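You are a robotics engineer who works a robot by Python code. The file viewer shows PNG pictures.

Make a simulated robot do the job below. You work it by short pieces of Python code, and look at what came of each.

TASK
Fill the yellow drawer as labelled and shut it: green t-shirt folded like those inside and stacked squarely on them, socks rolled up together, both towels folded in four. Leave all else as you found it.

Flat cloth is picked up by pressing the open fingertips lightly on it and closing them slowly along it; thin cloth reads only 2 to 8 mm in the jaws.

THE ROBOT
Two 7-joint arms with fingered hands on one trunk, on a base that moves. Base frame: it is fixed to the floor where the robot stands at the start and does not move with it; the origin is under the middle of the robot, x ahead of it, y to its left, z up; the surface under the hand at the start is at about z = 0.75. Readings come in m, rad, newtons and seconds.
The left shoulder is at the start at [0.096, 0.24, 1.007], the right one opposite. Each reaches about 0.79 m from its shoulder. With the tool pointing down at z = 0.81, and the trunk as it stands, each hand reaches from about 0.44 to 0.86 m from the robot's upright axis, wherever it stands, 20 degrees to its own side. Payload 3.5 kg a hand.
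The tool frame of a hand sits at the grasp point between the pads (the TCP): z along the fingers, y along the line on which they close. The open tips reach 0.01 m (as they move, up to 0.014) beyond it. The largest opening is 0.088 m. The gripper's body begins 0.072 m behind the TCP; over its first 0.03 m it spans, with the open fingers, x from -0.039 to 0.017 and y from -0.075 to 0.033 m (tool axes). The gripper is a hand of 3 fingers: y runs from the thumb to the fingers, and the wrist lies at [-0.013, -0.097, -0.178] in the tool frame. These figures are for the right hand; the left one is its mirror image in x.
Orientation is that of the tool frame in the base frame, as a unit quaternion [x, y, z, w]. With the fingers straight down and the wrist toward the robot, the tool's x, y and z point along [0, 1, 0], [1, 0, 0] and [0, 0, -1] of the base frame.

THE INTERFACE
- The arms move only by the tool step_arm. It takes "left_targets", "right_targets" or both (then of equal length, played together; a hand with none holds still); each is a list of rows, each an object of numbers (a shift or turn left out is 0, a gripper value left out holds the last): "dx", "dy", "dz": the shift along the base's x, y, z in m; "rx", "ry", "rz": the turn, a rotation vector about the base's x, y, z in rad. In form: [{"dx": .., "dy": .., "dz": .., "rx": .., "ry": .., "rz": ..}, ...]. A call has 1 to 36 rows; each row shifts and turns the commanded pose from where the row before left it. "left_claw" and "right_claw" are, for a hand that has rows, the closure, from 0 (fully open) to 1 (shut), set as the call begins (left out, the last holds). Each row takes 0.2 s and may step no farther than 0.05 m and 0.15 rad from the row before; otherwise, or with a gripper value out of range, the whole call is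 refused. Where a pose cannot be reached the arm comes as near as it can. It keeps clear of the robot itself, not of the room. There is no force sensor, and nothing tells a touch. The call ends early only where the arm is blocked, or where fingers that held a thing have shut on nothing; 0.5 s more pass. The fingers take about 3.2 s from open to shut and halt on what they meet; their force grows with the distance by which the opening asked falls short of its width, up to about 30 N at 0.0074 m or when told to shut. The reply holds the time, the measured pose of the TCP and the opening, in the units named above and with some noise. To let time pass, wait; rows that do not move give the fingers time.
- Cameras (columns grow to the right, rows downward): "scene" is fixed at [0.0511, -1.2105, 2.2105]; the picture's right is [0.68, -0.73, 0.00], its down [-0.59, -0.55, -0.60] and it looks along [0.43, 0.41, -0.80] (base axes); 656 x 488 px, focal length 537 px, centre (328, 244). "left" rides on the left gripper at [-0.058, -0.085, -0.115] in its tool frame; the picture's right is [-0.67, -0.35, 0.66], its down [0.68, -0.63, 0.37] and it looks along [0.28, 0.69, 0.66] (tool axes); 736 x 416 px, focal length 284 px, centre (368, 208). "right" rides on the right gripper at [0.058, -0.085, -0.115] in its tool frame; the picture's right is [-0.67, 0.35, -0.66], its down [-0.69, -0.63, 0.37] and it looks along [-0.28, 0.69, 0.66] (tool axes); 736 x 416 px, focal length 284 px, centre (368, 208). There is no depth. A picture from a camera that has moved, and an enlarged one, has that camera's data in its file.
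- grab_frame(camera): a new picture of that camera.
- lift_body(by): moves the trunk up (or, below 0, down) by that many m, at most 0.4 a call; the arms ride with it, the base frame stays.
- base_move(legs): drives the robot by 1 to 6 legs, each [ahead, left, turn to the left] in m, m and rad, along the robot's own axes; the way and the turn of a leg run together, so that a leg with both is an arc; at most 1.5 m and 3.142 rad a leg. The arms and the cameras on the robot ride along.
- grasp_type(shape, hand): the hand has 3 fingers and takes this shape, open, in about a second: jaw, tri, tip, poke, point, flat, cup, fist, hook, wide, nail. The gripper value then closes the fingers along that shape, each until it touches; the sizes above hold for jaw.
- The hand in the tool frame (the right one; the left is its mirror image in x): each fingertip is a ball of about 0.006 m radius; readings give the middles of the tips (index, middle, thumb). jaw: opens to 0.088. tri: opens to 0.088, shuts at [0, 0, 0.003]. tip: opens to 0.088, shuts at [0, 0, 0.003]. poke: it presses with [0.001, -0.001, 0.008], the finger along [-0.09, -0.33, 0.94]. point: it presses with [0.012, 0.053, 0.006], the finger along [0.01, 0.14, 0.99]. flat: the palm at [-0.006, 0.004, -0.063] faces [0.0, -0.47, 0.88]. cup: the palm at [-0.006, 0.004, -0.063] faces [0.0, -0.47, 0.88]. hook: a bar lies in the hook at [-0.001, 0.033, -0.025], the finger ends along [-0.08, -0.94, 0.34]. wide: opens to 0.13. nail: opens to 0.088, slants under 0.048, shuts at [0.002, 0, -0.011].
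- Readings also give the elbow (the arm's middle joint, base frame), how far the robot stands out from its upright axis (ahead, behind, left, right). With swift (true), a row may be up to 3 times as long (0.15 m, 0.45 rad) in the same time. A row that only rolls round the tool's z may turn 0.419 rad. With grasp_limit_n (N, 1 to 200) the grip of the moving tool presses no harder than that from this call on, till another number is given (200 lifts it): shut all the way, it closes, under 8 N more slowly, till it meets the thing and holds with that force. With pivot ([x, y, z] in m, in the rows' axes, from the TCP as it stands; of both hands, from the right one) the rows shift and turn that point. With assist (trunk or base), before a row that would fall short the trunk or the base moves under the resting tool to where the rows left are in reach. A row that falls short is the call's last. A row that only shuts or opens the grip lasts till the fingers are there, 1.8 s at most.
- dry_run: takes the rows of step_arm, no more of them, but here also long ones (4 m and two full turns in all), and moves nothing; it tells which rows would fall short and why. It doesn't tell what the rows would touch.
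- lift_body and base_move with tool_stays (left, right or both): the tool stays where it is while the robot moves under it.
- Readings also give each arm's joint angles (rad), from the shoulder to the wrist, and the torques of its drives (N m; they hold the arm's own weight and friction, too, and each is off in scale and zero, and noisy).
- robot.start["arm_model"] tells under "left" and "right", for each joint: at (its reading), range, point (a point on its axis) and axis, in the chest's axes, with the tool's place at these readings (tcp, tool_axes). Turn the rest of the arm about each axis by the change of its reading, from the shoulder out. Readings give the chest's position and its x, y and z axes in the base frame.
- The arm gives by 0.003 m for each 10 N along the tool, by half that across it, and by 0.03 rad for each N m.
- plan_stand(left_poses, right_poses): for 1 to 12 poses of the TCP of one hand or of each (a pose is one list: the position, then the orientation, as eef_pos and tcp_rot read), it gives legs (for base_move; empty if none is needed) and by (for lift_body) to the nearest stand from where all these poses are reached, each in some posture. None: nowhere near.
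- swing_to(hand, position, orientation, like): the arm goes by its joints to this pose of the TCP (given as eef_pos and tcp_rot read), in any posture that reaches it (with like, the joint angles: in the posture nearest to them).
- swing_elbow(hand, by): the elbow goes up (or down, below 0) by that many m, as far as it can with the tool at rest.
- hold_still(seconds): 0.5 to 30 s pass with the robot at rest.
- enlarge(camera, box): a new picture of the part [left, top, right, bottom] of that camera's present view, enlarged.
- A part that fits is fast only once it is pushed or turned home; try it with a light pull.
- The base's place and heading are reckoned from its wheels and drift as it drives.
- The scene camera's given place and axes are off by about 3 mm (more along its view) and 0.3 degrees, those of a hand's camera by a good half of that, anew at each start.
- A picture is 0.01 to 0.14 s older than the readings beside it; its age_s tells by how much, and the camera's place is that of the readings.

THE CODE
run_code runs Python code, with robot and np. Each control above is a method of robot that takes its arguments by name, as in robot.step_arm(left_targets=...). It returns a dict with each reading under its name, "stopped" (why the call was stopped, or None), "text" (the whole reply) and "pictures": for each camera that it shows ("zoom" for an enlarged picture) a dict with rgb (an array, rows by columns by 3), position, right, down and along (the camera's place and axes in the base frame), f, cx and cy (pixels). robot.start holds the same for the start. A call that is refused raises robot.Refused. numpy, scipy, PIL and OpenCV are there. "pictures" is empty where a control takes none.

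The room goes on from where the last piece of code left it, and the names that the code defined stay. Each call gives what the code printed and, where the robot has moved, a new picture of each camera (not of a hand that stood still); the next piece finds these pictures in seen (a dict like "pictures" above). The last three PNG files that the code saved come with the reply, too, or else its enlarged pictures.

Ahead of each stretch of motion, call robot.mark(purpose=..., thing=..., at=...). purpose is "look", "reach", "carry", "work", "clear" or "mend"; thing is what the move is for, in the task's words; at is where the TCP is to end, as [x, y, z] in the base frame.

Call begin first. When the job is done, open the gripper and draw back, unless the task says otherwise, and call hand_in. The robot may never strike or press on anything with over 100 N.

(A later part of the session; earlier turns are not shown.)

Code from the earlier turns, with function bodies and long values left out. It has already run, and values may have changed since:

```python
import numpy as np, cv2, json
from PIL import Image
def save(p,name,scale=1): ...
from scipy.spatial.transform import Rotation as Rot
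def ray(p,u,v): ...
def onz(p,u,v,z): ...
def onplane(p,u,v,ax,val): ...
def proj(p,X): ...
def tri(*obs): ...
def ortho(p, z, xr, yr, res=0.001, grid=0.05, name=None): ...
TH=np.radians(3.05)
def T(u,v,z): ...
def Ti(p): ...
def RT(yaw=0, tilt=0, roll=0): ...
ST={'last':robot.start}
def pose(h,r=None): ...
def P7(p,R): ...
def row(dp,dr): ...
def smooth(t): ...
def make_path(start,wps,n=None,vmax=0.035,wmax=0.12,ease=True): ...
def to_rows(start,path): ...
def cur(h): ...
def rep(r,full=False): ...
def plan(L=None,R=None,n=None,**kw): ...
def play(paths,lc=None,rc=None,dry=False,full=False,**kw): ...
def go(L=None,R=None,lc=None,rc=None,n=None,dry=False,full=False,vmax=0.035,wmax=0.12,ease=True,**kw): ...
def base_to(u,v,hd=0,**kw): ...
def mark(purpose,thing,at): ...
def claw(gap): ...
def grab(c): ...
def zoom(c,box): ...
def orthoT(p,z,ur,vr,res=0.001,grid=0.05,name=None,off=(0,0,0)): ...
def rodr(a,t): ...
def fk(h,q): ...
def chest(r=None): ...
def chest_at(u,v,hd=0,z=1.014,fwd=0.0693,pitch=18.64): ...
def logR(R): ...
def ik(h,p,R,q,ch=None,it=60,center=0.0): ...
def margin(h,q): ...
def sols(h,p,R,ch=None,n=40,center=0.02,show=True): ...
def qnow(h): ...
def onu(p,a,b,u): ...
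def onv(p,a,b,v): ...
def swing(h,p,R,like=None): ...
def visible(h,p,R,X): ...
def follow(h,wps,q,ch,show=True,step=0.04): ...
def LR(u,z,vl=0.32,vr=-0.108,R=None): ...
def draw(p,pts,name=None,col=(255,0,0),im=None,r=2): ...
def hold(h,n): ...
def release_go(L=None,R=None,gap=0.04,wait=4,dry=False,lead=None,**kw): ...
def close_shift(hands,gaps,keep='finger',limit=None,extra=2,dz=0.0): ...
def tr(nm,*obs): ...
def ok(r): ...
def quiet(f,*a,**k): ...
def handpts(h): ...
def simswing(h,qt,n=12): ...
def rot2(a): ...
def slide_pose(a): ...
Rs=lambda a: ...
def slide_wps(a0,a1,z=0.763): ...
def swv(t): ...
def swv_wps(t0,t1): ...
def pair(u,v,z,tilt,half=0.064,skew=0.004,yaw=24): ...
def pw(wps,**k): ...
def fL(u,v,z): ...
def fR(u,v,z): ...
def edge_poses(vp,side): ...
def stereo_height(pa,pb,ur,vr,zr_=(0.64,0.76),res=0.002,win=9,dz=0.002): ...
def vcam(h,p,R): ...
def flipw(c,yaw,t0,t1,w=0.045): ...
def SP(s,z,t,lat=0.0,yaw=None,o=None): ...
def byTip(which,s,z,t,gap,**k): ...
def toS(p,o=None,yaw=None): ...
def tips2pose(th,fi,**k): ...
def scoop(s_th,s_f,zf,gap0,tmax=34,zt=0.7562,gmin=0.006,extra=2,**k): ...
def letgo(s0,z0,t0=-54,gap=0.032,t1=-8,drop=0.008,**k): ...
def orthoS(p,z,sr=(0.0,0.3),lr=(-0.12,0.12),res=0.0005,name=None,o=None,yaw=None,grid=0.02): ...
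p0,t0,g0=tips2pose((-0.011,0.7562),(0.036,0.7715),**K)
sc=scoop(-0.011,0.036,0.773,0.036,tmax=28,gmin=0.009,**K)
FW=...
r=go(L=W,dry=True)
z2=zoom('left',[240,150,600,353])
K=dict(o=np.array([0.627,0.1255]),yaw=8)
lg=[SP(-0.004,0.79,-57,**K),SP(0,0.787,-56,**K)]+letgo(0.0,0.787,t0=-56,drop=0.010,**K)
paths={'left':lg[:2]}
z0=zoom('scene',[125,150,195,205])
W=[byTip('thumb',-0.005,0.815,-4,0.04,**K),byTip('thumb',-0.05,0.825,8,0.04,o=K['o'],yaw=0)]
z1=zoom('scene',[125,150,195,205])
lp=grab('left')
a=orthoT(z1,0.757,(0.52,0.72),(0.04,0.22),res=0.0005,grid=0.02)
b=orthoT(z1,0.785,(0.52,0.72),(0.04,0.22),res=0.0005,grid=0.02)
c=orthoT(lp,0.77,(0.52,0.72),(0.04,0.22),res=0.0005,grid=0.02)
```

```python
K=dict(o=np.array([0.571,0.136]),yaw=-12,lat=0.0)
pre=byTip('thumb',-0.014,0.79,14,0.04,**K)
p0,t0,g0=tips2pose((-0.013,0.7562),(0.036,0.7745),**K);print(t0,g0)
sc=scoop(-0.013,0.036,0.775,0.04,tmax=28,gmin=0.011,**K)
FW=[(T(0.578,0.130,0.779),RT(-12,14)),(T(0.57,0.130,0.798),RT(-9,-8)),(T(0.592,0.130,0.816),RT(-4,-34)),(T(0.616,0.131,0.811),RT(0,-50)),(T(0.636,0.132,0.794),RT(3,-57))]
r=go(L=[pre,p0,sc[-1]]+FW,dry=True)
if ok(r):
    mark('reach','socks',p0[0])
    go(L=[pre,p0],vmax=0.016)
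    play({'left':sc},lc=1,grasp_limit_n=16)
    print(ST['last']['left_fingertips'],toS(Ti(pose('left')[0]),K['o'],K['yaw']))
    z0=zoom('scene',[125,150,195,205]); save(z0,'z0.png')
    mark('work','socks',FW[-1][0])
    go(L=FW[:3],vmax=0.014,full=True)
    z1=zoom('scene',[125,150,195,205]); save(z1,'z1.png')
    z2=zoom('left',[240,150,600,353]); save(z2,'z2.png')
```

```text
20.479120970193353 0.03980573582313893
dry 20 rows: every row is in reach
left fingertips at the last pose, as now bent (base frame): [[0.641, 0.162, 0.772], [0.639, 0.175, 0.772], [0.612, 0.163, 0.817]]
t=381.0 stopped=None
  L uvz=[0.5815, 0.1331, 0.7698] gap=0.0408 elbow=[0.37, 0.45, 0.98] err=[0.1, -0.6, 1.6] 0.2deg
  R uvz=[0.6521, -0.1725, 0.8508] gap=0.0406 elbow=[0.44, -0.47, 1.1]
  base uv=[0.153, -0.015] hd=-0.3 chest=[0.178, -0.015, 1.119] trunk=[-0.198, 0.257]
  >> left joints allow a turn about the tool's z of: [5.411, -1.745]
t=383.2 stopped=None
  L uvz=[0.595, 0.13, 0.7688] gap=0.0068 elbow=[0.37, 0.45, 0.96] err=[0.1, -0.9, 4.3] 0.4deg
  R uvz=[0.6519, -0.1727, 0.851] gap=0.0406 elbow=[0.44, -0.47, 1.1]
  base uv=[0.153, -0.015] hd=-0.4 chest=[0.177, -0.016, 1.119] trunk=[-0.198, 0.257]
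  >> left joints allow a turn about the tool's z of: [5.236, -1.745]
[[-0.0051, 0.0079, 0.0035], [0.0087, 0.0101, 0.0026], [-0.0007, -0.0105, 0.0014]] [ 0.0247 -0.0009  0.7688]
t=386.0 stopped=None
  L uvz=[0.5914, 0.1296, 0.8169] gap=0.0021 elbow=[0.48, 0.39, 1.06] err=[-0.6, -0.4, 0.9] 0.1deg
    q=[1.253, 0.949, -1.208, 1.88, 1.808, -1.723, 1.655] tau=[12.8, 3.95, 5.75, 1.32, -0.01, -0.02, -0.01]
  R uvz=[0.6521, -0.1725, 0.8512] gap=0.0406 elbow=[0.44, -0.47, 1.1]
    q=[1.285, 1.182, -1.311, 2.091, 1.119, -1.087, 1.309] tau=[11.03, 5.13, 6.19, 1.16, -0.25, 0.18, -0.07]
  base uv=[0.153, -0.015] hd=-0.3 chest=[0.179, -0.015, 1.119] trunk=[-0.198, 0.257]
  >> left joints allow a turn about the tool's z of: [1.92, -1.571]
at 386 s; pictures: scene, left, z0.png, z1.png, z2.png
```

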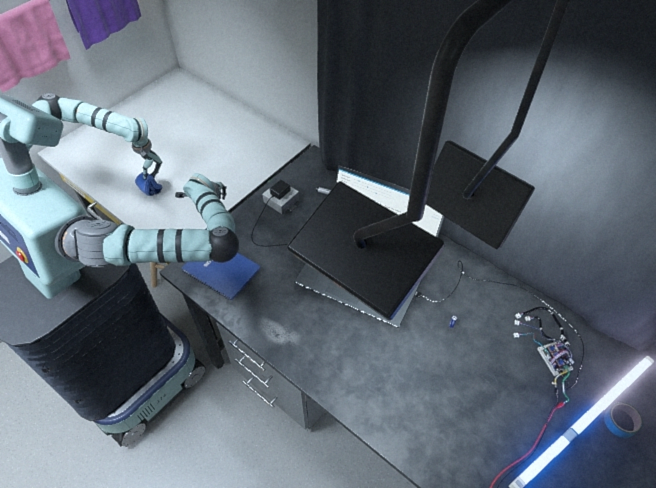

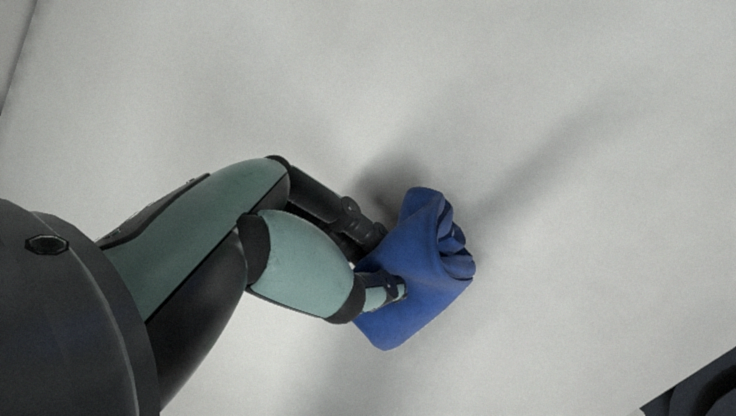

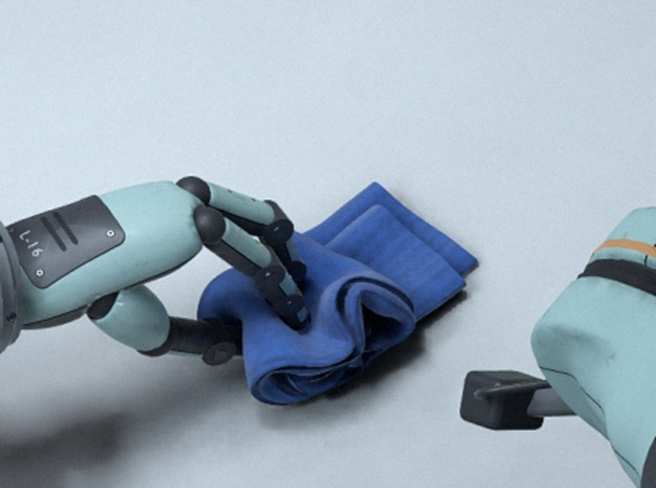

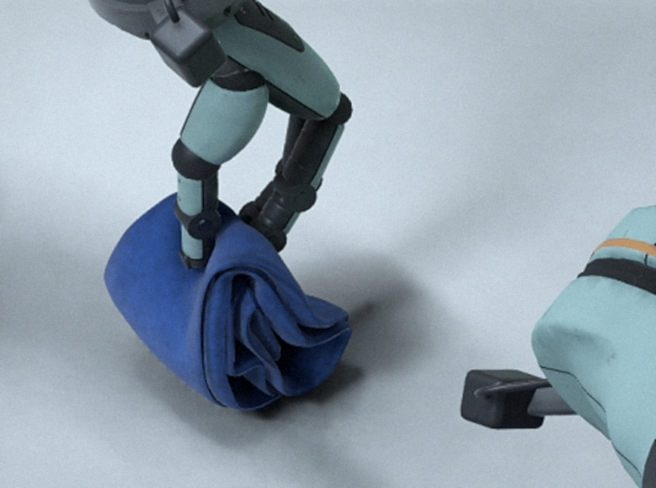

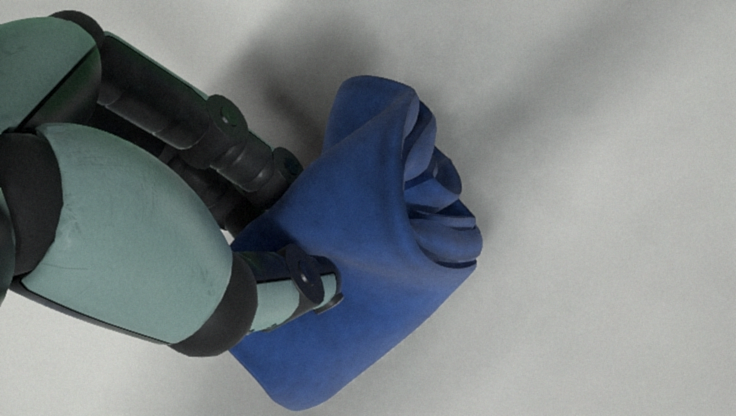

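```python
z1=zoom('scene',[134,168,170,200]); 
im=np.clip((z1['rgb'].astype(float)/255)**0.6*255,0,255).astype(np.uint8); Image.fromarray(im).save('z1.png')
z2=zoom('left',[390,170,500,300]); 
im=np.clip((z2['rgb'].astype(float)/255)**0.6*255,0,255).astype(np.uint8); Image.fromarray(im).save('z2.png')
```

```text
at 386 s; pictures: z1.png, z2.png
```

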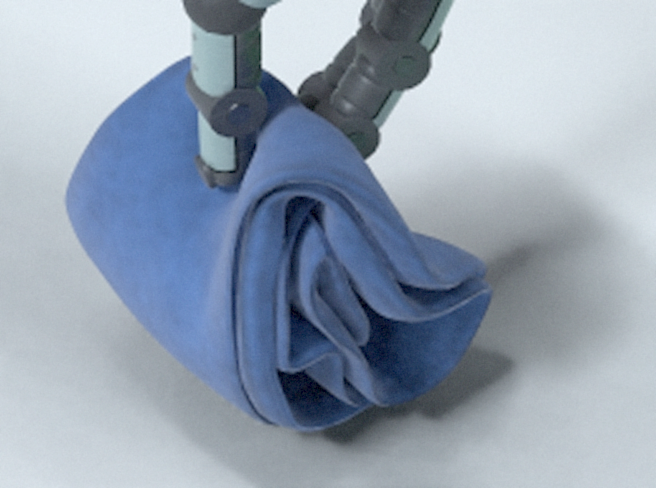

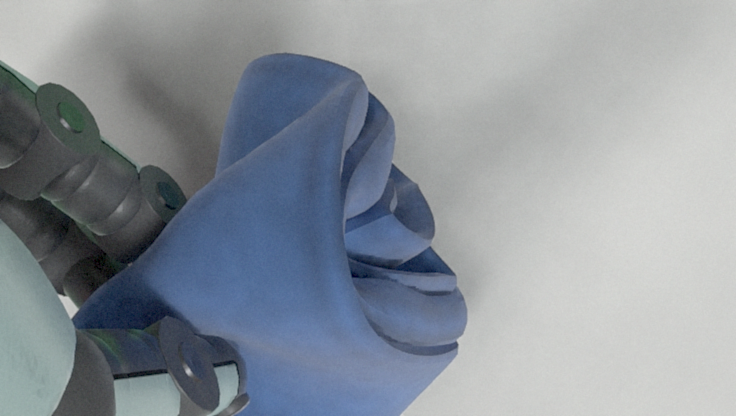

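```python
K=dict(o=np.array([0.634,0.132]),yaw=3)
go(L=[(T(0.614,0.131,0.809),RT(0,-50)),SP(0,0.791,-56,**K)],vmax=0.01)
z0=zoom('scene',[135,160,185,200]); save(z0,'z0.png')
play({'left':letgo(0.0,0.791,t0=-56,drop=0.010,**K)},lc=claw(0.04),grasp_limit_n=1)
z1=zoom('scene',[135,160,185,200]); save(z1,'z1.png')
mark('clear','socks',T(0.62,0.13,0.83))
W=[byTip('thumb',-0.005,0.818,-4,0.04,**K),byTip('thumb',-0.03,0.825,4,0.04,o=K['o'],yaw=0)]
go(L=W,vmax=0.02,full=True)
z2=zoom('scene',[135,160,185,200]); save(z2,'z2.png')
```

```text
t=387.7 stopped=None
  L uvz=[0.6341, 0.1315, 0.7918] gap=0.0016 elbow=[0.51, 0.33, 1.04] err=[0.1, -0.5, 0.8] 0.1deg
  R uvz=[0.6525, -0.1728, 0.8509] gap=0.0406 elbow=[0.44, -0.47, 1.1]
  base uv=[0.153, -0.015] hd=-0.3 chest=[0.179, -0.016, 1.119] trunk=[-0.198, 0.257]
  >> left joints allow a turn about the tool's z of: [1.396, -1.047]
t=389.8 stopped=None
  L uvz=[0.6535, 0.1328, 0.789] gap=0.0406 elbow=[0.46, 0.4, 1.04] err=[0.5, -0.2, 0.7] 0.3deg
  R uvz=[0.6522, -0.1725, 0.8511] gap=0.0406 elbow=[0.44, -0.47, 1.1]
  base uv=[0.153, -0.015] hd=-0.4 chest=[0.179, -0.015, 1.119] trunk=[-0.198, 0.257]
  >> left joints allow a turn about the tool's z of: [3.142, -0.873]
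t=391.0 stopped=None
  L uvz=[0.6304, 0.1318, 0.8312] gap=0.0403 elbow=[0.45, 0.42, 1.04] err=[0.2, -0.2, 1.4] 0.2deg
    q=[1.131, 1.03, -1.234, 2.211, 0.983, -1.67, 2.035] tau=[9.9, 4.83, 5.35, 2.22, -0.4, -0.13, 0.07]
  R uvz=[0.6523, -0.1727, 0.851] gap=0.0406 elbow=[0.44, -0.47, 1.1]
    q=[1.285, 1.18, -1.311, 2.087, 1.119, -1.087, 1.306] tau=[11.33, 4.53, 6.01, 1.16, -0.21, 0.11, 0.03]
  base uv=[0.153, -0.015] hd=-0.4 chest=[0.178, -0.015, 1.119] trunk=[-0.198, 0.257]
  >> left joints allow a turn about the tool's z of: [1.047, -0.524]
at 391 s; pictures: scene, left, z0.png, z1.png, z2.png
```

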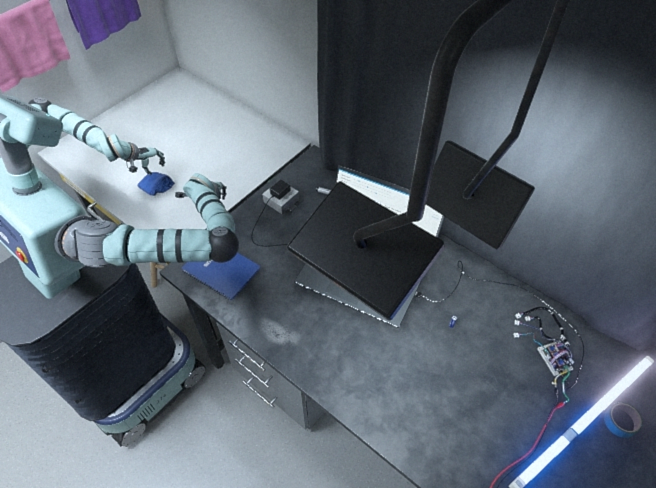

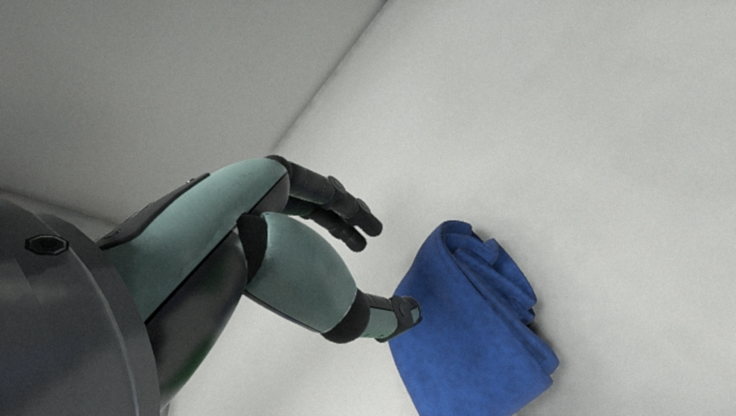

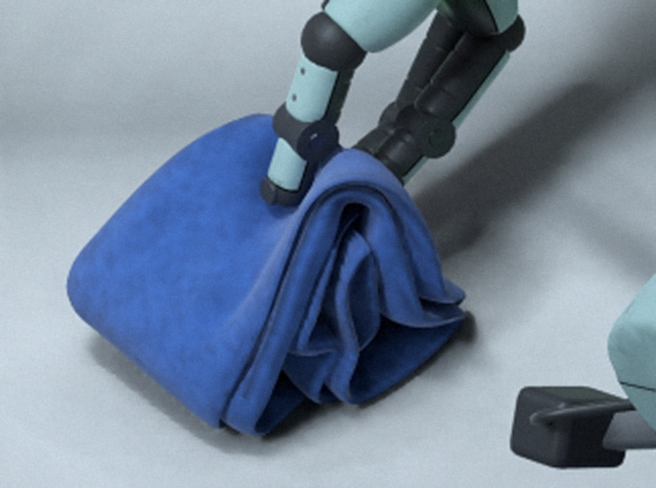

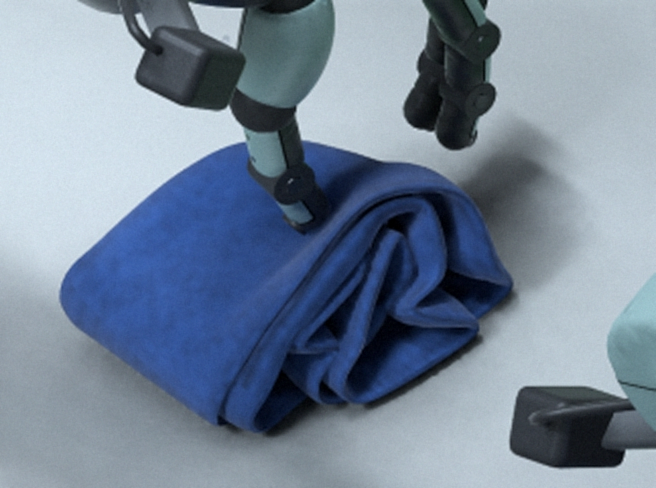

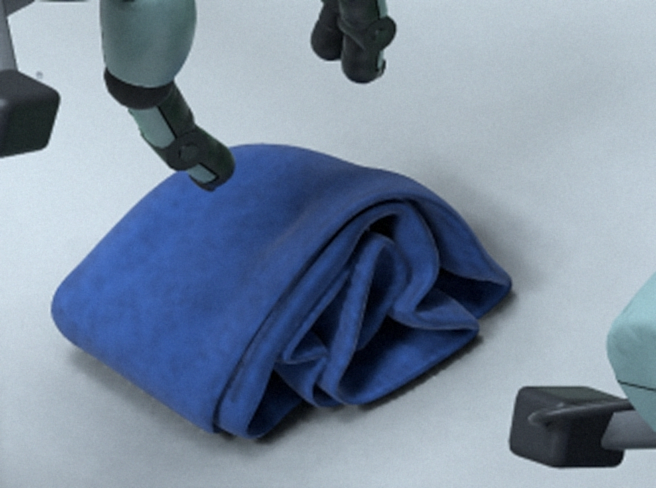

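```python
lp=grab('left')
z1=zoom('scene',[125,150,195,205])
a=orthoT(z1,0.755,(0.52,0.72),(0.04,0.22),res=0.0005,grid=0.02)
b=orthoT(z1,0.785,(0.52,0.72),(0.04,0.22),res=0.0005,grid=0.02)
c=orthoT(lp,0.76,(0.52,0.72),(0.04,0.22),res=0.0005,grid=0.02)
Image.fromarray(np.hstack([a,b,c])).save('o.png')
z3=zoom('left',[370,200,600,416]); 
im=np.clip((z3['rgb'].astype(float)/255)**0.6*255,0,255).astype(np.uint8); Image.fromarray(im).save('z3.png')
pr_=grab('right'); save(pr_,'r.png')
```

```text
at 391 s; pictures: o.png, z3.png, r.png
```

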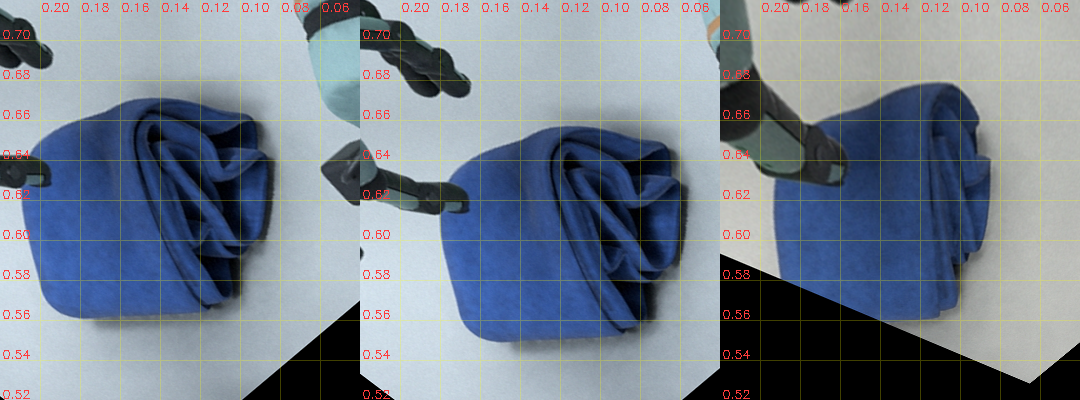

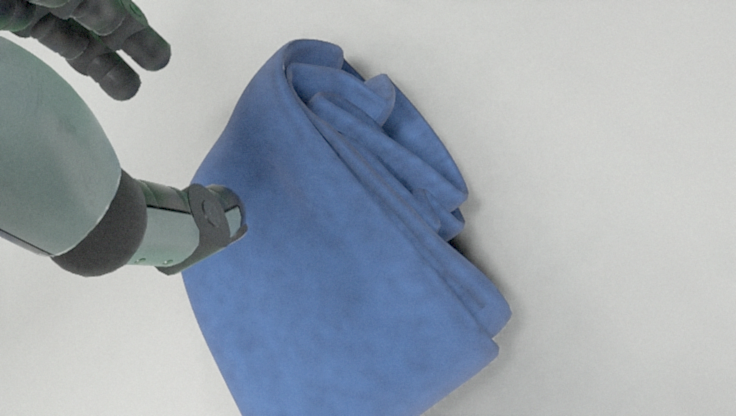

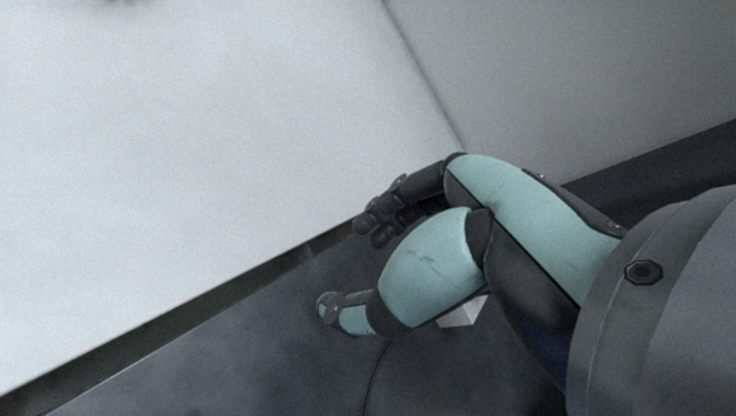

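```python
G=(T(0.611,0.138,0.7635),RT(0,0))
mark('reach','socks',G[0])
r=go(L=[(T(0.613,0.138,0.825),RT(0,0)),G],dry=True)
go(L=[(T(0.613,0.138,0.825),RT(0,0))],lc=0,n=8,grasp_limit_n=1)
go(L=[G],vmax=0.015)
z0=zoom('scene',[130,155,190,205]); save(z0,'z0.png')
play({'left':[G]*9},lc=claw(0.04),grasp_limit_n=3,full=True)
print(ST['last']['left_fingertips'])
z1=zoom('scene',[130,155,190,205]); save(z1,'z1.png')
```

```text
dry 3 rows: every row is in reach
left fingertips at the last pose, as now bent (base frame): [[0.629, 0.166, 0.762], [0.629, 0.18, 0.762], [0.576, 0.168, 0.761]]
t=392.9 stopped=None
  L uvz=[0.6132, 0.1375, 0.8255] gap=0.0855 elbow=[0.45, 0.43, 1.05] err=[0.2, -0.5, 0.5] 0.2deg
  R uvz=[0.6522, -0.1725, 0.851] gap=0.0406 elbow=[0.44, -0.47, 1.1]
  base uv=[0.153, -0.015] hd=-0.3 chest=[0.178, -0.015, 1.119] trunk=[-0.198, 0.257]
  >> left joints allow a turn about the tool's z of: [5.411, -0.524]
t=394.3 stopped=None
  L uvz=[0.6112, 0.138, 0.764] gap=0.0858 elbow=[0.43, 0.42, 1.01] err=[0.2, -0.0, 0.5] 0.2deg
  R uvz=[0.6523, -0.1726, 0.851] gap=0.0406 elbow=[0.44, -0.47, 1.1]
  base uv=[0.153, -0.015] hd=-0.3 chest=[0.178, -0.015, 1.119] trunk=[-0.198, 0.257]
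  >> left joints allow a turn about the tool's z of: [1.047, -0.698]
t=397.6 stopped=None
  L uvz=[0.6112, 0.138, 0.7642] gap=0.0307 elbow=[0.43, 0.42, 1.01] err=[0.2, -0.0, 0.7] 0.2deg
    q=[1.005, 0.983, -1.283, 2.128, 0.85, -1.566, 1.993] tau=[9.87, 4.6, 5.09, 2.6, -0.38, -0.11, 0.01]
  R uvz=[0.6523, -0.1726, 0.851] gap=0.0406 elbow=[0.44, -0.47, 1.1]
    q=[1.285, 1.18, -1.311, 2.087, 1.119, -1.087, 1.307] tau=[11.23, 4.98, 6.11, 1.51, -0.26, 0.09, -0.04]
  base uv=[0.153, -0.015] hd=-0.3 chest=[0.178, -0.015, 1.119] trunk=[-0.198, 0.257]
  >> left joints allow a turn about the tool's z of: [1.047, -0.698]
[[-0.005, 0.0166, 0.003], [0.0092, 0.0187, 0.0028], [0.0006, -0.0262, 0.0033]]
at 398 s; pictures: scene, left, z0.png, z1.png
```

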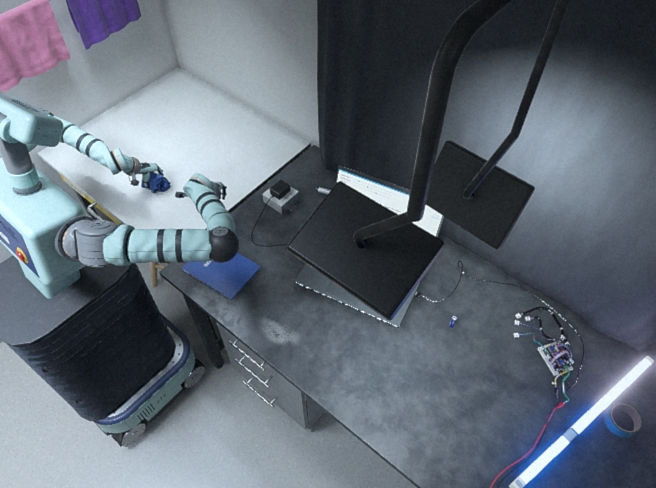

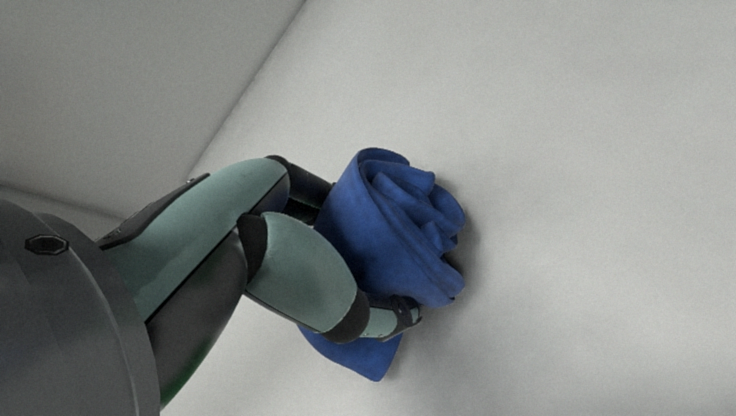

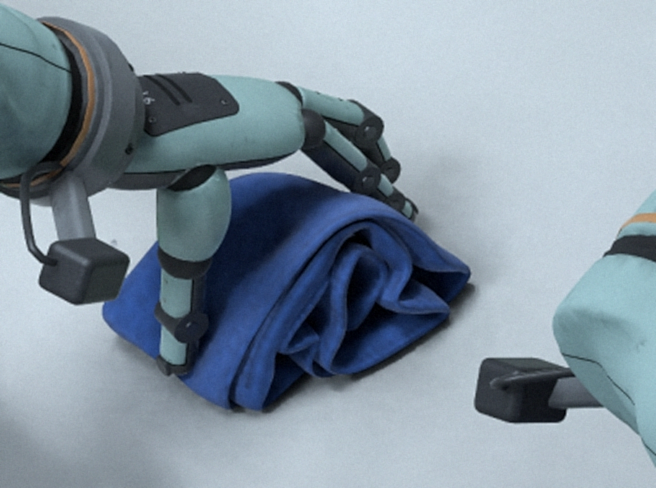

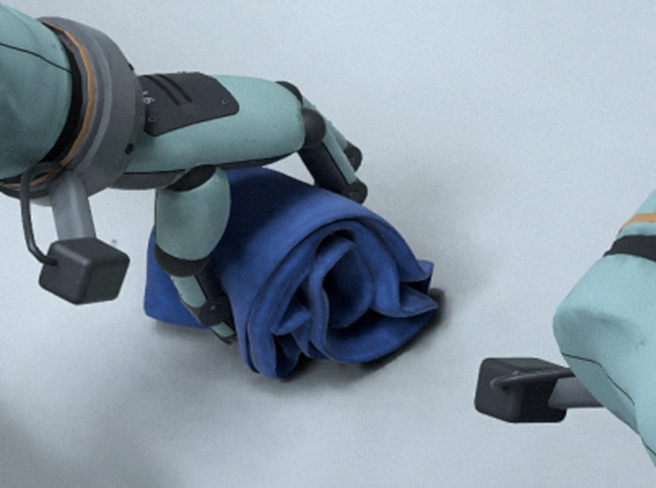

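```python
z1=zoom('scene',[0,0,170,126]); save(z1,'z1.png')
z2=zoom('scene',[0,140,260,460]); save(z2,'z2.png')
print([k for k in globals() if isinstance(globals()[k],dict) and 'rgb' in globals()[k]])
import os;print(sorted(os.listdir('.')))
```

```text
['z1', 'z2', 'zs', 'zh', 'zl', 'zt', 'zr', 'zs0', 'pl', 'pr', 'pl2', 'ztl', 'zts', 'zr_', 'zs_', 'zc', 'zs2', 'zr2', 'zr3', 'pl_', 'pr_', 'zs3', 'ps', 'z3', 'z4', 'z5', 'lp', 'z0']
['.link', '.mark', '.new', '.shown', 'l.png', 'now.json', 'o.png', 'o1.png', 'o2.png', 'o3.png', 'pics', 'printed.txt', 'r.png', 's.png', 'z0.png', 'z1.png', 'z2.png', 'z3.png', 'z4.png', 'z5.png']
at 398 s; pictures: z1.png, z2.png
```

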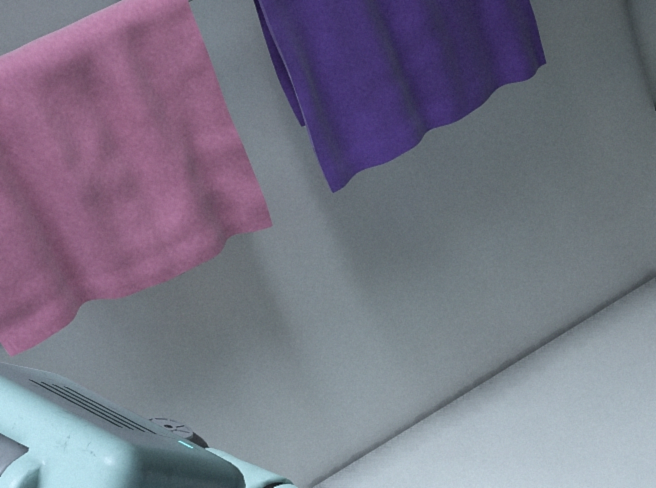

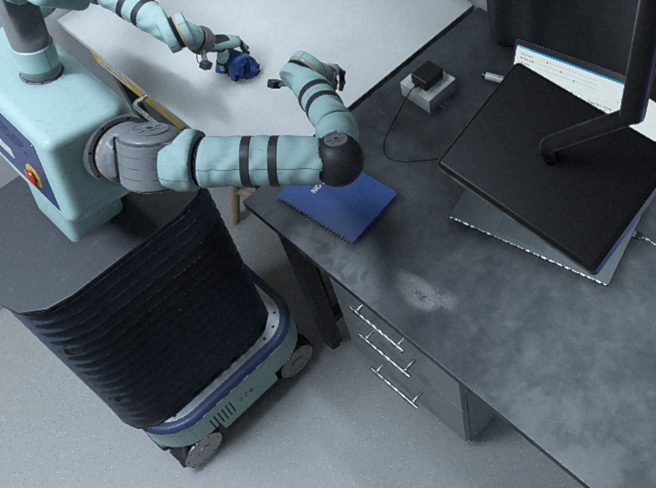

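```python
b=np.array([0.153,-0.015,0])
for nm,a,z in(('FRwheel bottom',(296,376),0.0),('RRwheel bottom',(205,466),0.0),('FRwheel c',(297,360),0.06),('RRwheel c',(203,450),0.06),('bumper FR',(296,325),0.15),('bumper RR',(170,447),0.15),('desk leg',(333,346),0.0),('stool leg',(236,222),0.0)):
    p=Ti(onz(z2,*a,z));print(nm,np.round(p,3),np.round(p-b,3))
for z in(0.55,0.6,0.65,0.7,0.75):
    print(z,'skirt FR',np.round(Ti(onz(z2,206,190,z))-b,3),'skirt RR',np.round(Ti(onz(z2,22,311,z))-b,3))
for v in(0.535,0.545):
  for nm,a in(('pink near',(12,356)),('pink far',(271,225)),('purple near',(334,191)),('purple far',(545,62)),('purple back near',(303,126)),('pink top far',(188,0))):
    print(v,nm,np.round(onv(z1,*a,v),3))
print(sorted(os.listdir('pics'))[:12],len(os.listdir('pics')))
print(robot.start['text'])
```

```text
FRwheel bottom [ 0.289 -0.206  0.   ] [ 0.136 -0.191  0.   ]
RRwheel bottom [-0.03 -0.21  0.  ] [-0.183 -0.195  0.   ]
FRwheel c [ 0.313 -0.201  0.06 ] [ 0.16  -0.186  0.06 ]
RRwheel c [-0.007 -0.201  0.06 ] [-0.16  -0.186  0.06 ]
bumper FR [ 0.365 -0.165  0.15 ] [ 0.212 -0.15   0.15 ]
bumper RR [-0.056 -0.174  0.15 ] [-0.209 -0.159  0.15 ]
desk leg [ 0.418 -0.22   0.   ] [ 0.265 -0.205  0.   ]
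stool leg [0.507 0.325 0.   ] [0.354 0.34  0.   ]
0.55 skirt FR [0.236 0.088 0.55 ] skirt RR [-0.231  0.137  0.55 ]
0.6 skirt FR [0.224 0.049 0.6  ] skirt RR [-0.229  0.097  0.6  ]
0.65 skirt FR [0.212 0.01  0.65 ] skirt RR [-0.227  0.057  0.65 ]
0.7 skirt FR [ 0.2   -0.028  0.7  ] skirt RR [-0.225  0.017  0.7  ]
0.75 skirt FR [ 0.188 -0.067  0.75 ] skirt RR [-0.223 -0.024  0.75 ]
0.535 pink near [0.407 0.535 1.094]
0.535 pink far [0.659 0.535 1.089]
0.535 purple near [0.727 0.535 1.09 ]
0.535 purple far [0.974 0.535 1.106]
0.535 purple back near [0.723 0.535 1.157]
0.535 pink top far [0.672 0.535 1.296]
0.545 pink near [0.409 0.545 1.088]
0.545 pink far [0.663 0.545 1.083]
0.545 purple near [0.731 0.545 1.083]
0.545 purple far [0.98  0.545 1.099]
0.545 purple back near [0.727 0.545 1.151]
0.545 pink top far [0.676 0.545 1.291]
['000_left.json', '000_left.png', '000_right.json', '000_right.png', '000_scene.json', '000_scene.png', '001_left.json', '001_left.png', '001_right.json', '001_right.png', '001_scene.json', '001_scene.png'] 1086
time_s: 0.0
left_eef_pos: [0.4077, 0.3581, 0.8919]
left_tcp_rot: [0.707, 0.707, -0.001, -0.001]
left_finger_gap: 0.0876
left_shape: jaw
left_fingertips: [[-0.0051, 0.0495, 0.0023], [0.009, 0.05, 0.0029], [-0.0007, -0.05, 0.0005]]
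left_joint angles: [-0.436, 1.527, 1.0, 2.44, 1.773, -1.477, 1.222]
left_joint torques: [1.19, 5.86, 5.11, -0.67, -0.28, 0.12, 0.03]
left_elbow: [0.082, 0.542, 1.025]
right_eef_pos: [0.5677, -0.0775, 0.906]
right_tcp_rot: [0.707, 0.707, -0.001, 0.0]
right_finger_gap: 0.0876
right_shape: jaw
right_fingertips: [[0.0052, 0.0489, 0.002], [-0.0088, 0.0502, 0.0024], [0.0004, -0.0505, 0.0011]]
right_joint angles: [1.866, 0.979, -1.204, 1.974, -2.611, 1.838, -2.304]
right_joint torques: [13.01, 3.35, 6.35, -0.31, -0.3, -0.23, -0.02]
right_elbow: [0.395, -0.369, 1.067]
trunk travel left (down, up): [-0.104, 0.35]
robot x, y, heading: [0.0002, 0.0, 0.001]
stands out: [0.63, 0.24, 0.61, 0.43]
chest position: [0.0693, 0.001, 1.0141]
chest axes: [[0.9475, -0.0003, -0.3197], [0.0, 1.0, -0.001], [0.3197, 0.001, 0.9475]]
at 398 s; pictures: none, as the robot has not moved
```

```python
def RZY(z,y):
    z=np.array(z,float);z/=np.linalg.norm(z);y=np.array(y,float);y-=z*(y@z);y/=np.linalg.norm(y)
    return Rot.from_euler('z',TH)*Rot.from_matrix(np.column_stack([np.cross(y,z),y,z]))
def RA(a,lean=0,turn=0):
    """hand at the hem: fingers toward the wall, tool z at a deg above the rail's direction; lean: rolled toward the wall about the rail's direction; turn: about the vertical"""
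    a=np.radians(a)
    return Rot.from_euler('z',TH+np.radians(turn))*Rot.from_euler('x',-np.radians(lean))*Rot.from_euler('z',-TH)*RZY([np.cos(a),0,np.sin(a)],[0,1,0])
def chM(u,v,hd): return chest_at(u,v,hd,z=1.12,fwd=0.025,pitch=10.2)
def chL(u,v,hd): return chest_at(u,v,hd)
for nm,ch,pl,pr,aL,aR in(('pink',chM(0.02,0.03,45),(0.43,0.542,1.107),(0.64,0.542,1.105),45,50),('purple',chL(0.10,0.2,45),(0.75,0.542,1.105),(0.955,0.542,1.118),30,30)):
    print(nm,'left');sols('left',T(*pl),RA(aL,15),ch,n=25)
    print(nm,'right');sols('right',T(*pr),RA(aR,15),ch,n=25)
```

```text
pink left
[ 1.18  0.56 -1.04  1.6  -0.39 -1.54 -1.91] m=0.91 elbow [0.04 0.5  1.  ] wrist [0.31 0.41 1.  ]
[ 1.32  0.63 -1.24  1.61  1.91  1.69  0.39] m=0.91 elbow [0.04 0.51 1.04] wrist [0.31 0.41 1.  ]
[ 0.99  0.4  -0.74  1.59  1.78  1.27  0.26] m=0.80 elbow [0.04 0.46 0.94] wrist [0.31 0.41 1.  ]
pink right
[ 1.45  0.29 -1.03  0.64 -1.11 -0.79  0.28] m=0.60 elbow [0.44 0.14 1.05] wrist [0.52 0.42 1.01]
[ 1.36  0.19 -0.61  0.63 -1.57 -0.63  0.22] m=0.59 elbow [0.42 0.14 1.02] wrist [0.52 0.42 1.01]
[ 1.37 -0.19  0.71  0.63 -0.8   0.45 -2.33] m=0.21 elbow [0.35 0.18 1.01] wrist [0.52 0.42 1.01]
[ 1.48 -0.27  1.15  0.64  2.05 -0.57  1.25] m=0.14 elbow [0.33 0.19 1.03] wrist [0.52 0.42 1.01]
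[ 1.62 -0.29  1.62  0.64  1.68 -0.73  1.33] m=0.11 elbow [0.33 0.2  1.05] wrist [0.52 0.42 1.01]
purple left
[ 2.   -0.13 -1.09  0.64 -0.01 -1.36 -2.2 ] m=0.27 elbow [0.33 0.5  1.02] wrist [0.6  0.42 1.03]
[ 1.88 -0.22 -0.71  0.63  2.03  1.26  0.07] m=0.18 elbow [0.33 0.49 0.99] wrist [0.6  0.42 1.03]
[ 1.85 -0.26 -0.56  0.63 -0.57 -1.21 -2.44] m=0.14 elbow [0.33 0.48 0.98] wrist [0.6  0.42 1.03]
purple right
[ 1.69  1.07 -1.1   1.07 -0.22 -0.45 -0.18] m=1.03 elbow [0.65 0.18 1.03] wrist [0.79 0.43 1.07]
[ 1.51  0.94 -0.64  1.06 -0.03 -0.39 -0.76] m=1.02 elbow [0.65 0.19 0.99] wrist [0.79 0.43 1.07]
[ 1.43  0.81 -0.32  1.05  0.17 -0.38 -1.26] m=1.02 elbow [0.64 0.21 0.95] wrist [0.79 0.43 1.07]
[ 1.4   0.6   0.06  1.05  0.41 -0.43 -1.88] m=1.00 elbow [0.62 0.25 0.93] wrist [0.79 0.43 1.07]
[ 2.14  0.13  2.03  1.07  0.4  -0.88  2.53] m=0.47 elbow [0.51 0.38 1.07] wrist [0.79 0.43 1.07]
[ 2.15  1.07 -2.06  1.07  2.53  0.63 -2.79] m=0.21 elbow [0.63 0.2  1.12] wrist [0.79 0.43 1.07]
[ 1.56  0.99 -0.79  1.06  2.83  0.4   2.38] m=0.03 elbow [0.65 0.19 1.  ] wrist [0.79 0.43 1.07]
at 398 s; pictures: none, as the robot has not moved
```

```python
def ride(p,R,ch0,ch1):
    M=ch1[1]@ch0[1].T
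    return Ti(ch1[0]+M@(T(*p)-ch0[0])),Rot.from_matrix(M)*R
def seq(h,q,ch0,p0,a,vc,ch1,a2,show=True):
    s=1 if h=='left' else -1
    c=np.array([0.42,0.22,1.2]); e=np.array([np.cos(np.radians(-40)),np.sin(np.radians(-40)),0])
    p1=c-s*0.105*e
    w1=[(p0,RA(a,15)),(tuple(p1),RA((a+a2)/2,75,-40))]
    o1=follow(h,w1,q,ch0,show)
    p2,R2=ride(p1,w1[-1][1],ch0,ch1)
    w2=[(tuple(p2),R2),((0.40,vc+s*0.11,1.10),RA(a2,100,-90)),((0.64,vc+s*0.11,0.94),RA(a2,115,-90)),((0.42,vc+s*0.11,0.78),RA(a2,120,-90))]
    o2=follow(h,w2,o1[-1][2],ch1,show)
    return o1+o2
ch0=chM(0.02,0.03,45);ch1=chM(-0.05,0.12,0)
for q in([1.18,0.56,-1.04,1.6,-0.39,-1.54,-1.91],[1.32,0.63,-1.24,1.61,1.91,1.69,0.39]):
    print('--');seq('left',np.array(q),ch0,(0.43,0.542,1.107),45,0.2,ch1,55)
for q in([1.45,0.29,-1.03,0.64,-1.11,-0.79,0.28],[1.37,-0.19,0.71,0.63,-0.8,0.45,-2.33],[1.45,0.29,-1.03,0.64,1.9,0.79,-2.8],[1.45,0.29,-1.03,0.64,1.2,0.79,2.8]):
    print('--');seq('right',np.array(q),ch0,(0.64,0.542,1.105),50,0.2,ch1,90)
```

```text
--
l [0.43 0.54 1.11] e=0.000 m=0.91 [ 1.19  0.57 -1.05  1.6  -0.38 -1.54 -1.9 ] elb [0.04 0.5  1.  ] wr [0.31 0.41 1.  ]
l [0.34 0.29 1.2 ] e=0.026 m=0.03 [ 1.09 -0.37 -0.36  2.35  1.03 -2.83 -1.93] elb [0.16 0.27 0.95] wr [0.16 0.23 1.23]
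l [0.36 0.08 1.2 ] e=0.026 m=0.03 [ 1.09 -0.37 -0.36  2.35  1.03 -2.83 -1.93] elb [0.22 0.19 0.95] wr [0.2  0.16 1.23]
l [0.4  0.31 1.1 ] e=0.098 m=0.03 [ 0.84  0.73  0.18  2.41  2.31 -2.55 -1.61] elb [0.22 0.53 0.97] wr [0.27 0.4  1.22]
l [0.64 0.31 0.94] e=0.000 m=0.21 [ 1.07  0.38  0.09  1.21  1.45 -2.05 -2.71] elb [0.28 0.42 0.97] wr [0.54 0.4  1.09]
l [0.42 0.31 0.78] e=0.000 m=0.37 [ 0.27  0.43 -0.07  2.    1.45 -1.9  -2.59] elb [0.08 0.48 0.84] wr [0.34 0.4  0.94]
--
l [0.43 0.54 1.11] e=0.000 m=0.91 [ 1.25  0.6  -1.14  1.6   1.88  1.62  0.36] elb [0.04 0.51 1.02] wr [0.31 0.41 1.  ]
l [0.34 0.29 1.2 ] e=0.000 m=0.14 [ 1.56  0.38 -0.62  2.38  2.64  2.69 -0.19] elb [0.13 0.47 1.1 ] wr [0.15 0.23 1.26]
l [0.36 0.08 1.2 ] e=0.000 m=0.14 [ 1.56  0.38 -0.62  2.38  2.65  2.68 -0.17] elb [0.33 0.35 1.1 ] wr [0.18 0.17 1.26]
l [0.4  0.31 1.1 ] e=0.039 m=0.03 [ 0.8   0.46  0.18  2.44  2.83  2.83 -0.94] elb [0.23 0.46 0.92] wr [0.27 0.38 1.19]
l [0.64 0.31 0.94] e=0.022 m=0.03 [ 1.17  0.08  0.59  1.22  2.52  2.31 -1.41] elb [0.29 0.33 0.97] wr [0.54 0.4  1.09]
l [0.42 0.31 0.78] e=0.000 m=0.26 [ 0.35 -0.15  0.36  2.    2.54  2.48 -1.54] elb [0.09 0.32 0.82] wr [0.34 0.4  0.94]
--
r [0.64 0.54 1.1 ] e=0.000 m=0.60 [ 1.45  0.29 -1.04  0.64 -1.1  -0.8   0.28] elb [0.44 0.14 1.05] wr [0.52 0.42 1.01]
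r [0.5  0.15 1.2 ] e=0.111 m=0.03 [ 1.45  1.17 -0.41  2.48  2.51 -2.83 -0.11] elb [ 0.55 -0.08  1.16] wr [0.34 0.08 1.28]
r [ 0.38 -0.13  1.2 ] e=0.111 m=0.03 [ 1.45  1.17 -0.41  2.48  2.51 -2.83 -0.11] elb [ 0.25 -0.33  1.16] wr [ 0.22 -0.07  1.28]
r [0.4  0.09 1.1 ] e=0.110 m=0.03 [ 1.85  0.68 -1.1   2.21  2.05 -2.4  -0.42] elb [ 0.32 -0.17  1.2 ] wr [0.24 0.1  1.23]
r [0.64 0.09 0.94] e=0.000 m=0.38 [ 1.49  0.34 -0.92  1.07  1.34 -1.73 -1.69] elb [ 0.33 -0.11  1.07] wr [0.52 0.1  1.1 ]
r [0.42 0.09 0.78] e=0.000 m=0.66 [ 1.08  0.48 -1.23  1.86  1.22 -1.94 -1.01] elb [ 0.28 -0.18  0.96] wr [0.31 0.1  0.95]
--
r [0.64 0.54 1.1 ] e=0.000 m=0.23 [ 1.36 -0.17  0.62  0.63 -0.65  0.43 -2.39] elb [0.35 0.18 1.01] wr [0.52 0.42 1.01]
r [0.5  0.15 1.2 ] e=0.035 m=0.03 [ 1.37 -0.37  0.34  2.48  0.31 -2.83 -2.34] elb [0.29 0.2  1.01] wr [0.34 0.09 1.27]
r [ 0.38 -0.13  1.2 ] e=0.035 m=0.03 [ 1.37 -0.37  0.34  2.48  0.31 -2.83 -2.34] elb [0.26 0.05 1.01] wr [ 0.22 -0.06  1.27]
r [0.4  0.09 1.1 ] e=0.059 m=0.03 [ 0.84 -0.37 -0.4   2.2   0.63 -2.83 -1.66] elb [0.18 0.03 0.9 ] wr [0.25 0.1  1.17]
r [0.64 0.09 0.94] e=0.041 m=0.03 [ 1.31  0.08 -0.36  1.06  0.9  -1.97 -1.86] elb [ 0.3  -0.06  1.01] wr [0.52 0.1  1.1 ]
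r [0.42 0.09 0.78] e=0.000 m=0.48 [ 0.64  0.16 -0.74  1.84  0.92 -2.26 -1.38] elb [ 0.17 -0.13  0.85] wr [0.31 0.1  0.95]
--
r [0.64 0.54 1.1 ] e=0.000 m=0.03 [ 1.83  0.23 -2.4   0.63  2.6   1.17 -2.97] elb [0.41 0.17 1.12] wr [0.52 0.42 1.01]
r [0.5  0.15 1.2 ] e=0.197 m=0.03 [ 2.94  1.42 -2.22  2.48  1.63 -1.59 -0.76] elb [ 0.44 -0.17  1.35] wr [0.34 0.09 1.28]
r [ 0.38 -0.13  1.2 ] e=0.040 m=0.03 [ 2.94  1.42 -2.22  2.48  1.63 -1.59 -0.76] elb [ 0.11 -0.32  1.35] wr [ 0.22 -0.06  1.28]
r [0.4  0.09 1.1 ] e=0.033 m=0.03 [ 2.5   0.78 -1.76  2.22  1.83 -1.48 -0.71] elb [ 0.24 -0.15  1.36] wr [0.24 0.1  1.23]
r [0.64 0.09 0.94] e=0.000 m=0.38 [ 1.81  0.46 -1.58  1.08  1.73 -1.3  -1.67] elb [ 0.34 -0.11  1.16] wr [0.52 0.1  1.1 ]
r [0.42 0.09 0.78] e=0.000 m=0.65 [ 1.59  0.52 -1.77  1.86  1.3  -1.44 -0.81] elb [ 0.33 -0.15  1.09] wr [0.31 0.1  0.95]
--
r [0.64 0.54 1.1 ] e=0.002 m=0.03 [ 1.42  0.28 -0.95  0.66  1.58  0.76  2.97] elb [0.44 0.14 1.04] wr [0.51 0.41 1.01]
r [0.5  0.15 1.2 ] e=0.037 m=0.03 [ 1.49  1.23 -0.48  2.48  2.83  2.83  0.24] elb [ 0.54 -0.09  1.17] wr [0.35 0.08 1.28]
r [ 0.38 -0.13  1.2 ] e=0.037 m=0.03 [ 1.49  1.23 -0.48  2.48  2.83  2.83  0.24] elb [ 0.24 -0.34  1.17] wr [ 0.22 -0.07  1.28]
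r [0.4  0.09 1.1 ] e=0.032 m=0.03 [ 1.65  0.57 -0.92  2.21  2.83  2.83  0.41] elb [ 0.33 -0.16  1.13] wr [0.25 0.1  1.22]
r [0.64 0.09 0.94] e=0.000 m=0.06 [ 1.28 -0.02 -0.17  1.06  2.54  2.   -0.15] elb [ 0.29 -0.04  1.  ] wr [0.52 0.1  1.1 ]
r [0.42 0.09 0.78] e=0.000 m=0.37 [ 0.54  0.02 -0.62  1.83  2.26  2.27 -0.06] elb [ 0.14 -0.09  0.84] wr [0.31 0.1  0.95]
at 398 s; pictures: none, as the robot has not moved
```

```python
qL=qnow('left');print(qL)
for yaw in(0,25):
    print('yaw',yaw)
    follow('left',[((0.611,0.138,0.764),RT(0,0)),((0.60,0.16,0.81),RT(0,5)),((0.55,0.33,0.81),RT(yaw/2,18)),((0.50,0.45,0.775),RT(yaw,22))],qL,chest())
ch0=chM(0.04,0.05,45);ch1=chM(-0.10,0.03,0)
def seq2(h,q,ch0,p0,a,vc,ch1,a2,chm,show=True):
    s=1 if h=='left' else -1
    p1=np.array(p0)+[0,-0.13,0.09]
    w1=[(p0,RA(a,15)),(tuple(p1),RA(a,35))]
    o1=follow(h,w1,q,ch0,show)
    p2,R2=ride(p1,w1[-1][1],ch0,ch1)
    w2=[(tuple(p2),R2),((0.40,vc+s*0.11,1.11),RA(a2,70,-90)),((0.63,vc+s*0.11,0.94),RA(a2,110,-90)),((0.42,vc+s*0.11,0.78),RA(a2,120,-90))]
    o2=follow(h,w2,o1[-1][2],ch1,show)
    return o1+o2
for q in([1.18,0.56,-1.04,1.6,-0.39,-1.54,-1.91],[1.32,0.63,-1.24,1.61,1.91,1.69,0.39]):
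    print('--');seq2('left',np.array(q),ch0,(0.43,0.542,1.107),50,0.08,ch1,60,None)
for q in([1.45,0.29,-1.03,0.64,-1.11,-0.79,0.28],[1.37,-0.19,0.71,0.63,-0.8,0.45,-2.33]):
    print('--');seq2('right',np.array(q),ch0,(0.64,0.542,1.105),55,0.08,ch1,80,None)
```

```text
[ 1.005  0.983 -1.283  2.128  0.85  -1.566  1.993]
yaw 0
l [0.61 0.14 0.76] e=0.000 m=0.40 [ 0.94  0.96 -1.21  2.11  0.85 -1.58  1.94] elb [0.43 0.42 1.  ] wr [0.51 0.15 0.94]
l [0.6  0.16 0.81] e=0.000 m=0.22 [ 0.92  1.09 -1.14  2.29  0.84 -1.64  1.98] elb [0.41 0.45 1.02] wr [0.49 0.17 0.98]
l [0.55 0.33 0.81] e=0.000 m=0.10 [ 0.38  1.7  -1.01  2.38 -0.01 -0.97  2.17] elb [0.27 0.52 1.13] wr [0.4  0.34 0.95]
l [0.5  0.45 0.78] e=0.000 m=0.10 [-0.    1.84 -0.98  2.1  -0.83 -0.85  2.9 ] elb [0.24 0.52 1.17] wr [0.34 0.46 0.9 ]
yaw 25
l [0.61 0.14 0.76] e=0.000 m=0.40 [ 0.94  0.96 -1.21  2.11  0.85 -1.58  1.94] elb [0.43 0.42 1.  ] wr [0.51 0.15 0.94]
l [0.6  0.16 0.81] e=0.000 m=0.22 [ 0.92  1.09 -1.14  2.29  0.84 -1.64  1.98] elb [0.41 0.45 1.02] wr [0.49 0.17 0.98]
l [0.55 0.33 0.81] e=0.000 m=0.08 [ 0.43  1.6  -1.02  2.43  0.23 -1.33  2.27] elb [0.28 0.52 1.1 ] wr [0.4  0.31 0.95]
l [0.5  0.45 0.78] e=0.000 m=0.11 [ 0.08  1.74 -0.97  2.26 -0.11 -1.27  2.7 ] elb [0.24 0.52 1.14] wr [0.35 0.4  0.9 ]
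--
l [0.43 0.54 1.11] e=0.000 m=0.85 [ 1.12  0.53 -1.02  1.66 -0.44 -1.64 -1.85] elb [0.06 0.51 0.98] wr [0.33 0.41 0.99]
l [0.43 0.41 1.2 ] e=0.000 m=0.46 [ 1.2   0.06 -0.76  1.87 -0.12 -2.11 -2.13] elb [0.15 0.41 0.97] wr [0.33 0.25 1.13]
l [0.43 0.01 1.2 ] e=0.000 m=0.49 [ 1.23  0.09 -0.79  1.87 -0.05 -2.16 -2.06] elb [0.24 0.21 0.98] wr [ 0.24 -0.03  1.13]
l [0.4  0.19 1.11] e=0.001 m=0.03 [ 0.67  0.4   0.05  2.48  1.2  -1.97 -2.44] elb [0.14 0.36 0.88] wr [0.22 0.27 1.15]
l [0.63 0.19 0.94] e=0.000 m=0.15 [ 1.16  0.46 -0.21  1.08  1.36 -1.65 -2.76] elb [0.25 0.33 1.  ] wr [0.51 0.27 1.09]
l [0.42 0.19 0.78] e=0.000 m=0.34 [ 0.49  0.61 -0.37  1.86  1.35 -1.63 -2.42] elb [0.09 0.42 0.88] wr [0.33 0.27 0.94]
--
l [0.43 0.54 1.11] e=0.000 m=0.85 [ 1.21  0.58 -1.14  1.66  1.74  1.75  0.32] elb [0.06 0.52 1.  ] wr [0.33 0.41 0.99]
l [0.43 0.41 1.2 ] e=0.000 m=0.54 [ 1.28  0.14 -0.84  1.87  1.59  2.25 -0.43] elb [0.15 0.43 0.99] wr [0.33 0.25 1.13]
l [0.43 0.01 1.2 ] e=0.000 m=0.50 [ 1.24  0.1  -0.8   1.87  1.58  2.19 -0.43] elb [0.24 0.21 0.98] wr [ 0.24 -0.03  1.13]
l [0.4  0.19 1.11] e=0.001 m=0.03 [ 0.7   0.1   0.18  2.48  2.8   2.2  -0.99] elb [0.15 0.28 0.87] wr [0.22 0.27 1.15]
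l [0.63 0.19 0.94] e=0.000 m=0.15 [ 1.27 -0.02  0.68  1.09  2.53  1.96 -1.21] elb [0.25 0.21 0.99] wr [0.51 0.27 1.09]
l [0.42 0.19 0.78] e=0.000 m=0.22 [ 0.47 -0.18  0.31  1.86  2.53  2.28 -1.3 ] elb [0.07 0.21 0.84] wr [0.33 0.27 0.94]
--
r [0.64 0.54 1.1 ] e=0.000 m=0.79 [ 1.36  0.39 -1.03  0.89 -1.09 -0.85  0.15] elb [0.48 0.13 1.03] wr [0.53 0.41 1.  ]
r [0.64 0.41 1.2 ] e=0.000 m=0.70 [ 1.34  1.05 -0.97  1.81  0.01 -0.83 -0.82] elb [ 0.57 -0.03  1.1 ] wr [0.53 0.25 1.14]
r [ 0.58 -0.14  1.2 ] e=0.000 m=0.70 [ 1.33  1.05 -0.95  1.81  0.02 -0.83 -0.84] elb [ 0.22 -0.4   1.1 ] wr [ 0.39 -0.17  1.14]
r [ 0.4  -0.03  1.11] e=0.000 m=0.14 [ 1.76  0.66 -1.33  2.23  1.63 -2.72 -0.08] elb [ 0.28 -0.26  1.17] wr [0.2  0.01 1.14]
r [ 0.63 -0.03  0.94] e=0.000 m=0.34 [ 1.62  0.3  -1.14  0.8   1.32 -1.55 -1.66] elb [ 0.28 -0.17  1.09] wr [0.5  0.01 1.09]
r [ 0.42 -0.03  0.78] e=0.000 m=0.77 [ 1.25  0.49 -1.34  1.66  1.33 -1.86 -0.96] elb [ 0.25 -0.26  1.  ] wr [0.32 0.01 0.95]
--
r [0.64 0.54 1.1 ] e=0.000 m=0.23 [ 1.18 -0.17  0.39  0.88 -0.64  0.35 -2.26] elb [0.37 0.18 0.97] wr [0.53 0.41 1.  ]
r [0.64 0.41 1.2 ] e=0.000 m=0.40 [ 1.01  0.67 -0.37  1.79  0.25 -0.78 -1.64] elb [0.52 0.01 0.98] wr [0.53 0.25 1.14]
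r [ 0.58 -0.14  1.2 ] e=0.000 m=0.72 [ 1.03  0.71 -0.41  1.79  0.23 -0.78 -1.57] elb [ 0.21 -0.35  0.99] wr [ 0.39 -0.17  1.14]
r [ 0.4  -0.03  1.11] e=0.000 m=0.30 [ 0.98  0.05 -0.62  2.2   0.47 -2.56 -1.4 ] elb [ 0.2  -0.16  0.92] wr [0.2  0.01 1.14]
r [ 0.63 -0.03  0.94] e=0.000 m=0.37 [ 1.44  0.14 -0.55  0.79  0.84 -1.74 -1.8 ] elb [ 0.27 -0.15  1.04] wr [0.5  0.01 1.09]
r [ 0.42 -0.03  0.78] e=0.000 m=0.56 [ 0.79  0.19 -0.74  1.64  0.98 -2.26 -1.27] elb [ 0.16 -0.22  0.88] wr [0.32 0.01 0.95]
at 398 s; pictures: none, as the robot has not moved
```

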